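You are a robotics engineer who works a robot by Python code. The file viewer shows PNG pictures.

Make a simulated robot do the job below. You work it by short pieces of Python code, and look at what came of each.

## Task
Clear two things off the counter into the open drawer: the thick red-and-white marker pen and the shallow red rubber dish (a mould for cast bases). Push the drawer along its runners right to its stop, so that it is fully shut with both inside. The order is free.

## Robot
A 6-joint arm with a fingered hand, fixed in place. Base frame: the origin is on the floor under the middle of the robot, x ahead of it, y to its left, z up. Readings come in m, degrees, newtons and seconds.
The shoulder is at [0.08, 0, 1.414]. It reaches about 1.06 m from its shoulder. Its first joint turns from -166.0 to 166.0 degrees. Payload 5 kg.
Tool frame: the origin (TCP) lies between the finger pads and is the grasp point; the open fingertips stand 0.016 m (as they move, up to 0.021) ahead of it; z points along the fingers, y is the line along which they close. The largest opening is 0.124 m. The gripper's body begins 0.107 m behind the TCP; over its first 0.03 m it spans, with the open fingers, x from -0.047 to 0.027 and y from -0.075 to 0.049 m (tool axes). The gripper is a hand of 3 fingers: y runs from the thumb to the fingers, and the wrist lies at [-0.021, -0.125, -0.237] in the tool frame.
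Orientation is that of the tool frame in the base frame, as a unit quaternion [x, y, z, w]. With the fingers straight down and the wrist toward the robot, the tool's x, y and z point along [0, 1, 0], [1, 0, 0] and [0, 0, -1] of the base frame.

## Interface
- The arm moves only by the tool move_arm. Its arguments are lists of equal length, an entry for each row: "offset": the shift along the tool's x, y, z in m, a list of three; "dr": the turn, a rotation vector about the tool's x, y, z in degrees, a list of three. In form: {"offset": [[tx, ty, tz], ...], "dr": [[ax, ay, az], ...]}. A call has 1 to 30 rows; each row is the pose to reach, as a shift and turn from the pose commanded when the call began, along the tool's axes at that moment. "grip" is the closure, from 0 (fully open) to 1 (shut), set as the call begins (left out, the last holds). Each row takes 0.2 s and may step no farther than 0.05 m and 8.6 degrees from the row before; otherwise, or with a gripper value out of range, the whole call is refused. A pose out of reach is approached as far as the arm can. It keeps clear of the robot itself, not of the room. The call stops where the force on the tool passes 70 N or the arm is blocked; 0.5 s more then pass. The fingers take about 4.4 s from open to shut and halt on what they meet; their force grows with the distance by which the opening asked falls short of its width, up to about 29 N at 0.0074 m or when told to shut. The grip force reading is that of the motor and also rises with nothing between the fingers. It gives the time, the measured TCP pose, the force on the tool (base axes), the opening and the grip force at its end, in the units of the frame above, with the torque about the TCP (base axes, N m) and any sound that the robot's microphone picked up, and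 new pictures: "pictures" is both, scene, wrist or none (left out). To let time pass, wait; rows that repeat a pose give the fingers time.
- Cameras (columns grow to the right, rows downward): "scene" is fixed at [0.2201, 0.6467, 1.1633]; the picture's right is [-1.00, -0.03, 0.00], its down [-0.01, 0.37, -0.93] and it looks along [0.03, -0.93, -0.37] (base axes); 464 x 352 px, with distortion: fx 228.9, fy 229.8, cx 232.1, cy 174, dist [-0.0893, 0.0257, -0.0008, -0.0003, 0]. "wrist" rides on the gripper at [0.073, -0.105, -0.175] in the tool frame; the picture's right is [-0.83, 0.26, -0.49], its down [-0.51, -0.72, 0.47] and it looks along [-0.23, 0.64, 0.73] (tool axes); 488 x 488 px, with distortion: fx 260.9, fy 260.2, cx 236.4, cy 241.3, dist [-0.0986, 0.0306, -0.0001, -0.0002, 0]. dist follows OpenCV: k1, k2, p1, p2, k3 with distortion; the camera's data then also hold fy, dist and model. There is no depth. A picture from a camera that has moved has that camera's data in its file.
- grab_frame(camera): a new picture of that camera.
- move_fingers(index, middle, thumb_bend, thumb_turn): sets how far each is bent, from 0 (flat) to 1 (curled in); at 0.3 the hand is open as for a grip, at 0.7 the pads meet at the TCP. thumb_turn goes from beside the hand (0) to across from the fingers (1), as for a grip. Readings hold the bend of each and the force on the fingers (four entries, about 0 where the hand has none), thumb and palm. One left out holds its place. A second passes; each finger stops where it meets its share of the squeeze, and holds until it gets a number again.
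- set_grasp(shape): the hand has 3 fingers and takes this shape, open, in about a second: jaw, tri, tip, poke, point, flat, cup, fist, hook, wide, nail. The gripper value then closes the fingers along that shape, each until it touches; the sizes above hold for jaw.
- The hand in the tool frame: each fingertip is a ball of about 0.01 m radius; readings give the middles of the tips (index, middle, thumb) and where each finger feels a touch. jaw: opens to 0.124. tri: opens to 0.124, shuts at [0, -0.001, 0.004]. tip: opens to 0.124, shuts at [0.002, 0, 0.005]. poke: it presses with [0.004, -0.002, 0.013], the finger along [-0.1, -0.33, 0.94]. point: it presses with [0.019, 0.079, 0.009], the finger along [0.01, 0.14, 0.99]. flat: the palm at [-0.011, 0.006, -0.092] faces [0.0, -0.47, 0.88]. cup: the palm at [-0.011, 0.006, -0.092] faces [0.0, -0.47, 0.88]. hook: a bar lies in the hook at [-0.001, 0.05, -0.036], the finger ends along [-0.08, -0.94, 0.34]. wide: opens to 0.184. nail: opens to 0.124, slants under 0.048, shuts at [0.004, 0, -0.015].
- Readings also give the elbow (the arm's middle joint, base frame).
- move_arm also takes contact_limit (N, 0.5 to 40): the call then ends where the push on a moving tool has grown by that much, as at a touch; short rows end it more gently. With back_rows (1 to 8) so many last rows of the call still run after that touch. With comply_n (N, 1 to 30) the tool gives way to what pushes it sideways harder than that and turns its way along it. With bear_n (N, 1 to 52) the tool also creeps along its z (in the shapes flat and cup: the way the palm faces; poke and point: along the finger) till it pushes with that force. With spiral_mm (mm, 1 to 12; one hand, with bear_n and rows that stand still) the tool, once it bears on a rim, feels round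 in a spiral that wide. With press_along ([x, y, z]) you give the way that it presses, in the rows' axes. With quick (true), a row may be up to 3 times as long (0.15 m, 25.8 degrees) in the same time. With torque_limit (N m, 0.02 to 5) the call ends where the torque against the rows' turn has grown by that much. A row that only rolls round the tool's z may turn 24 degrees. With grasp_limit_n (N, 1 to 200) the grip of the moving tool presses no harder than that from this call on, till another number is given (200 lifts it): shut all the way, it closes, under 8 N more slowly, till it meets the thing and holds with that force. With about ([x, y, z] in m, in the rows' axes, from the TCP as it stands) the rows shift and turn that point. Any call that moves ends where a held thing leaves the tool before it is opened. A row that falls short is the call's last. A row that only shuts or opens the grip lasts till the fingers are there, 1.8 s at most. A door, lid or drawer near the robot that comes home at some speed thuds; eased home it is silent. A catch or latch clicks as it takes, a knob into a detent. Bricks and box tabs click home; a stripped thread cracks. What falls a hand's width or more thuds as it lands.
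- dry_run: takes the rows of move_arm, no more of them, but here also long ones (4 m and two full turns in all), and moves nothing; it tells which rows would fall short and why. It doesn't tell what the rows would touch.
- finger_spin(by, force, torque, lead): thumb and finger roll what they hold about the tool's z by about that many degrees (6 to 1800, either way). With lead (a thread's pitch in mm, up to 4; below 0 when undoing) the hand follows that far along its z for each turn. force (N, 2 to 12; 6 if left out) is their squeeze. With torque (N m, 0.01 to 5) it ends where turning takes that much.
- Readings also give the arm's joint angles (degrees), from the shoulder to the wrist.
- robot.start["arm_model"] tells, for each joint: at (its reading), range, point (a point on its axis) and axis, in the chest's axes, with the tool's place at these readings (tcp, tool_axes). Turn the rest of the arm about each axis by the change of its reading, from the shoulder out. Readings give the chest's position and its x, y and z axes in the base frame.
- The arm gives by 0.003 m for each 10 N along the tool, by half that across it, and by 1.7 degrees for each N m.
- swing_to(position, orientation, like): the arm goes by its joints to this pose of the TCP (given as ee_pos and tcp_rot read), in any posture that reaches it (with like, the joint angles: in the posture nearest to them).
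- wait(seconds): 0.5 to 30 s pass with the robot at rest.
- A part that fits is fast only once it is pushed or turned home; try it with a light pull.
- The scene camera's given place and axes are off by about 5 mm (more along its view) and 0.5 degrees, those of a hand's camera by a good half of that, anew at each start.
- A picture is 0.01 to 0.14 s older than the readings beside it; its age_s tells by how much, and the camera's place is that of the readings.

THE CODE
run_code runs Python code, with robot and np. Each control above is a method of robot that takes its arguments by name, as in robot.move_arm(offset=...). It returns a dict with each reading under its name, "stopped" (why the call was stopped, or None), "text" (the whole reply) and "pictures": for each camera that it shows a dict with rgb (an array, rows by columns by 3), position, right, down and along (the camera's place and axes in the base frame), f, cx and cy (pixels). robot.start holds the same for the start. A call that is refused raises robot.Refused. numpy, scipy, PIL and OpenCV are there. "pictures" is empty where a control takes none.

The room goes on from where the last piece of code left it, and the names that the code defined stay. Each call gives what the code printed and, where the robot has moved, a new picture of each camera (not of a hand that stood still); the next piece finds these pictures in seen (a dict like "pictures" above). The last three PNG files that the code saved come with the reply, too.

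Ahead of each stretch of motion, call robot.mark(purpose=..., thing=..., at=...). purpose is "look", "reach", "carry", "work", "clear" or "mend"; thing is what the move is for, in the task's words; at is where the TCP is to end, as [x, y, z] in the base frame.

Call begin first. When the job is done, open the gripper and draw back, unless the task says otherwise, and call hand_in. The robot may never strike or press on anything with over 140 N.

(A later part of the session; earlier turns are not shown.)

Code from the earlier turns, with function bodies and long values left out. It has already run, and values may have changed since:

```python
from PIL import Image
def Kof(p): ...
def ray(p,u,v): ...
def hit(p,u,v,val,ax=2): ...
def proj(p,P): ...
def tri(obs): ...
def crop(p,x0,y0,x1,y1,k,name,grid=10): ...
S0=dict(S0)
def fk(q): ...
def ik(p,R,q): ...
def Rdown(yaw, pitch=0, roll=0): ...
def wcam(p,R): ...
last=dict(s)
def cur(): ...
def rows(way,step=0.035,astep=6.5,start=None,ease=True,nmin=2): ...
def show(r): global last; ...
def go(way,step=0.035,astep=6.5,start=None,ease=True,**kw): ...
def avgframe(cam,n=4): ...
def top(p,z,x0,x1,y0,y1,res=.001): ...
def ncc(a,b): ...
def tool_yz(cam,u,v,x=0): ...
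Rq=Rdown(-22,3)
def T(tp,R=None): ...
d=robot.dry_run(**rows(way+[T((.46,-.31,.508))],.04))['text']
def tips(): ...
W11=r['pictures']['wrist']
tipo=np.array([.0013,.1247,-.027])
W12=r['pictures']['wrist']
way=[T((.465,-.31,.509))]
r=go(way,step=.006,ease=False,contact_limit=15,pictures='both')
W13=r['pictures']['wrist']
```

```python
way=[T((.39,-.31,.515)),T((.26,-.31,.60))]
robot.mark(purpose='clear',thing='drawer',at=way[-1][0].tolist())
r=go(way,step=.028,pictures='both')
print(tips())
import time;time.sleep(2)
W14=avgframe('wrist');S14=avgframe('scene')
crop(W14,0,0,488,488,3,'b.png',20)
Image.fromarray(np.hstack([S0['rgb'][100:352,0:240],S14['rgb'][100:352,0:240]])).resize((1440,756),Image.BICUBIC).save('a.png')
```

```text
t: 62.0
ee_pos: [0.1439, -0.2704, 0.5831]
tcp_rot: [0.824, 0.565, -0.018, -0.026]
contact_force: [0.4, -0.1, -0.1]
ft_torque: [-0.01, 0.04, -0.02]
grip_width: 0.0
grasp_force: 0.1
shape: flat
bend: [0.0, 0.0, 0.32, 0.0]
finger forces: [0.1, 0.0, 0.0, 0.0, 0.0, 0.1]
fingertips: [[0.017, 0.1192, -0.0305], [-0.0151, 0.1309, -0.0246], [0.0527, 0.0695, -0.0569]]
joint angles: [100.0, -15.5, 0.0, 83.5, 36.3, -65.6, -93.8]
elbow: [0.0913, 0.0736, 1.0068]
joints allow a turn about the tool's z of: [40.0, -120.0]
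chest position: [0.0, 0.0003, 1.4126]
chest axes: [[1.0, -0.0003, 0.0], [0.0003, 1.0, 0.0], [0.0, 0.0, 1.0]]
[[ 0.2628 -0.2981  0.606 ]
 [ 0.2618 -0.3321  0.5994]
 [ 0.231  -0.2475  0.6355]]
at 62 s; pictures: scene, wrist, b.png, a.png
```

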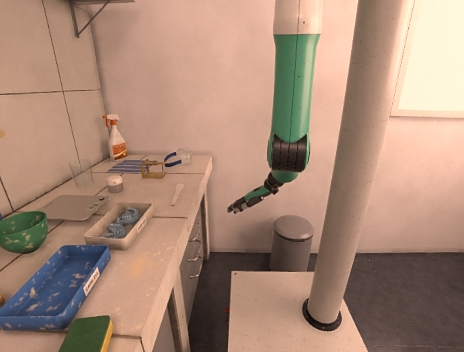

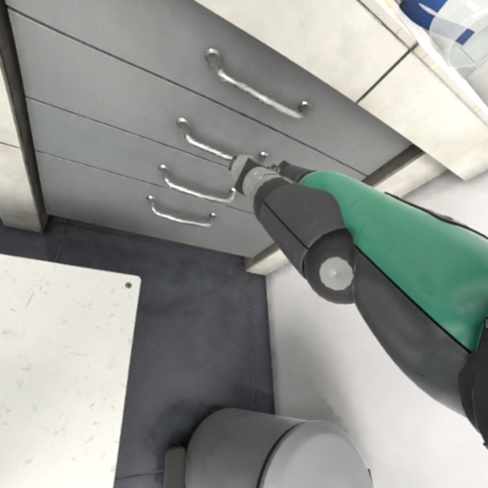

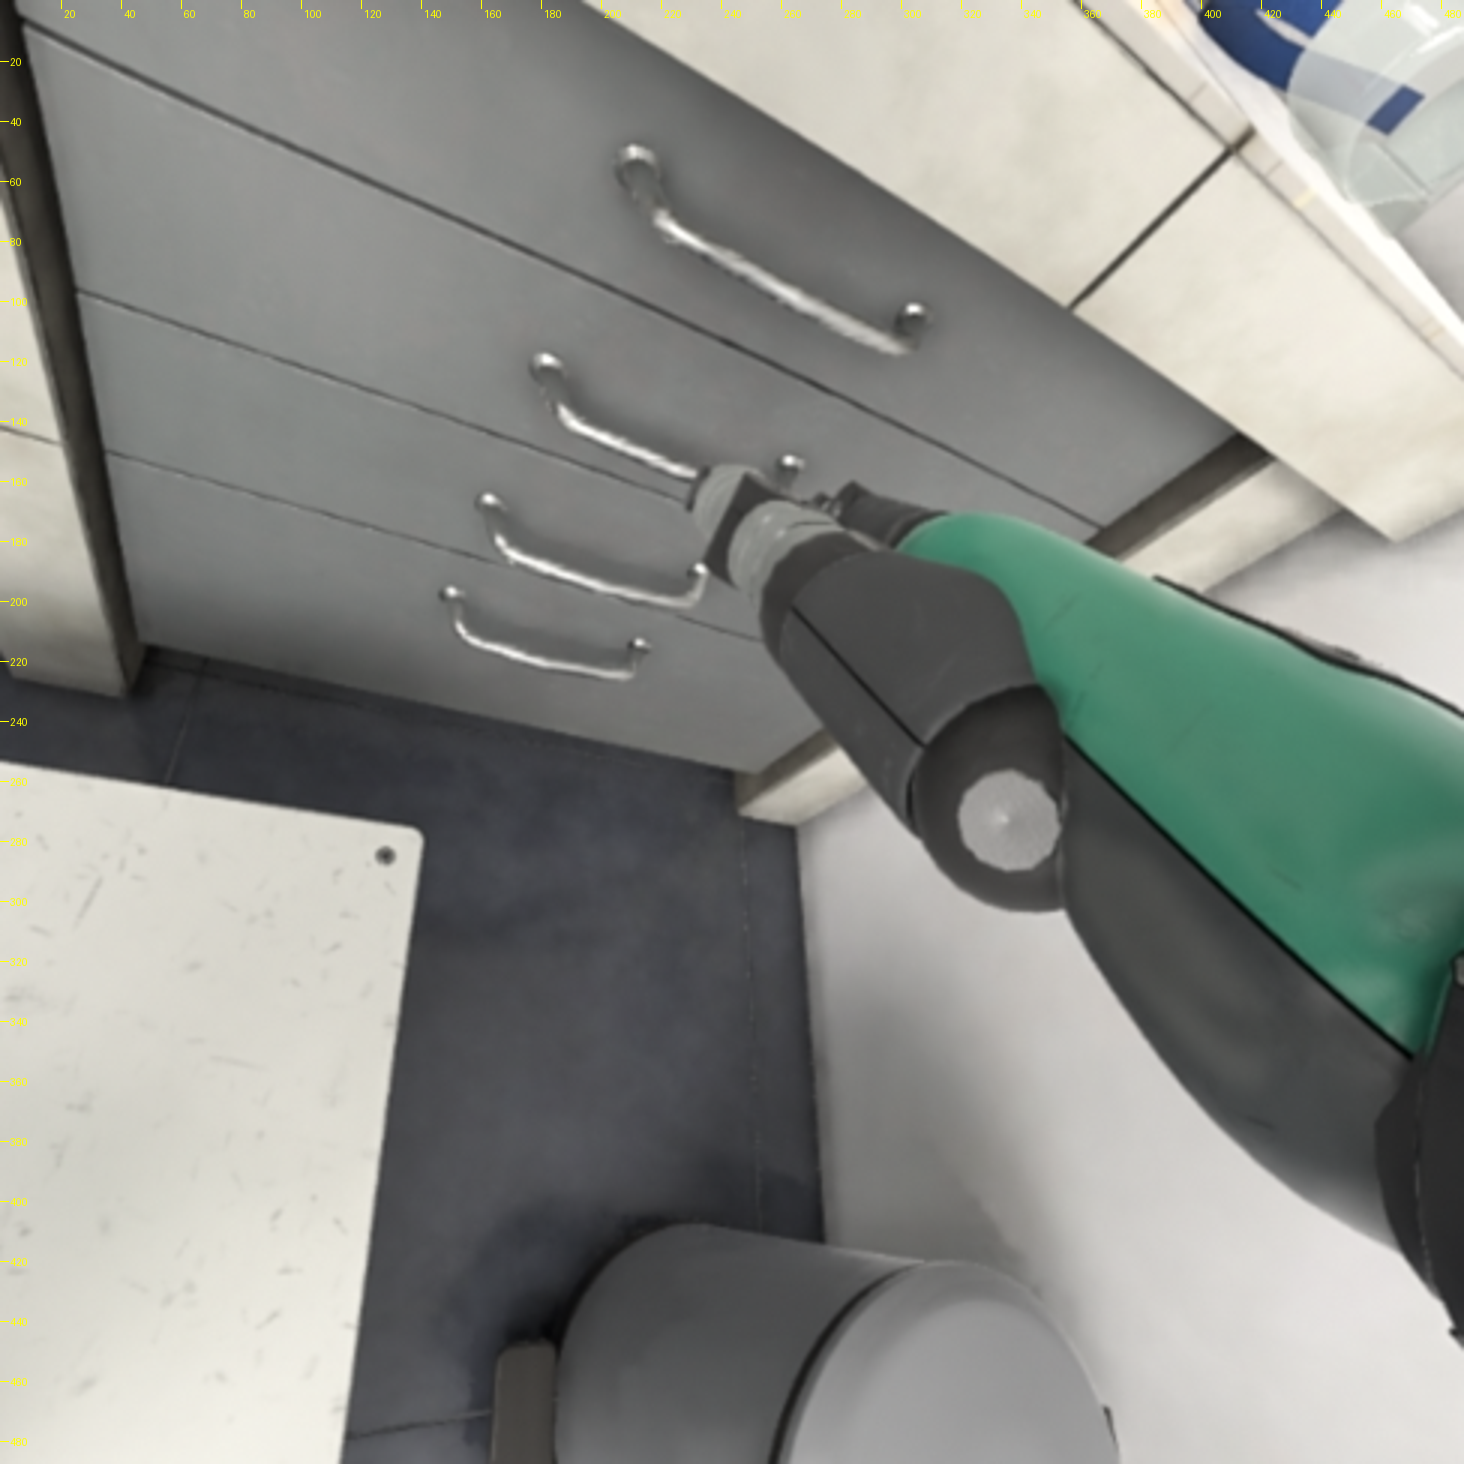

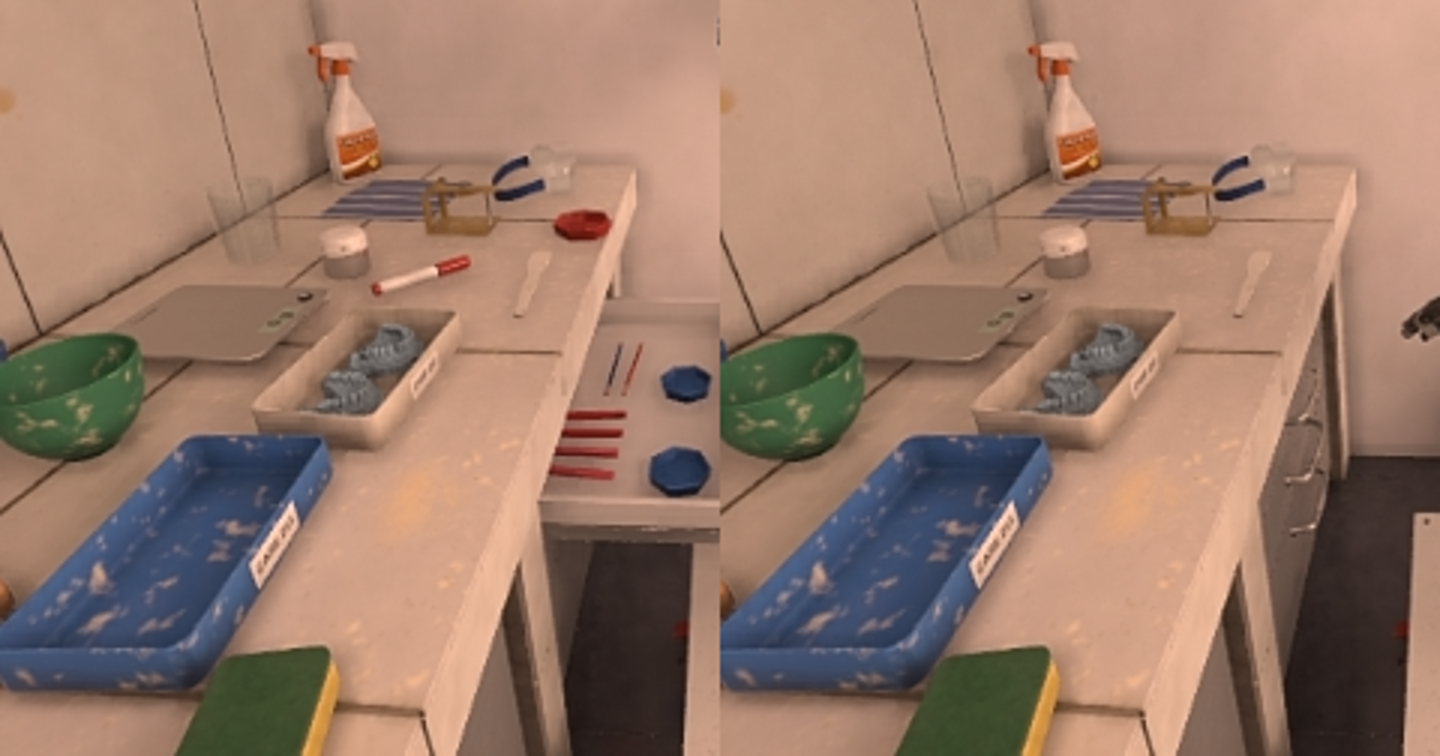

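Request:
hand_in()

```text
Handed in.
```

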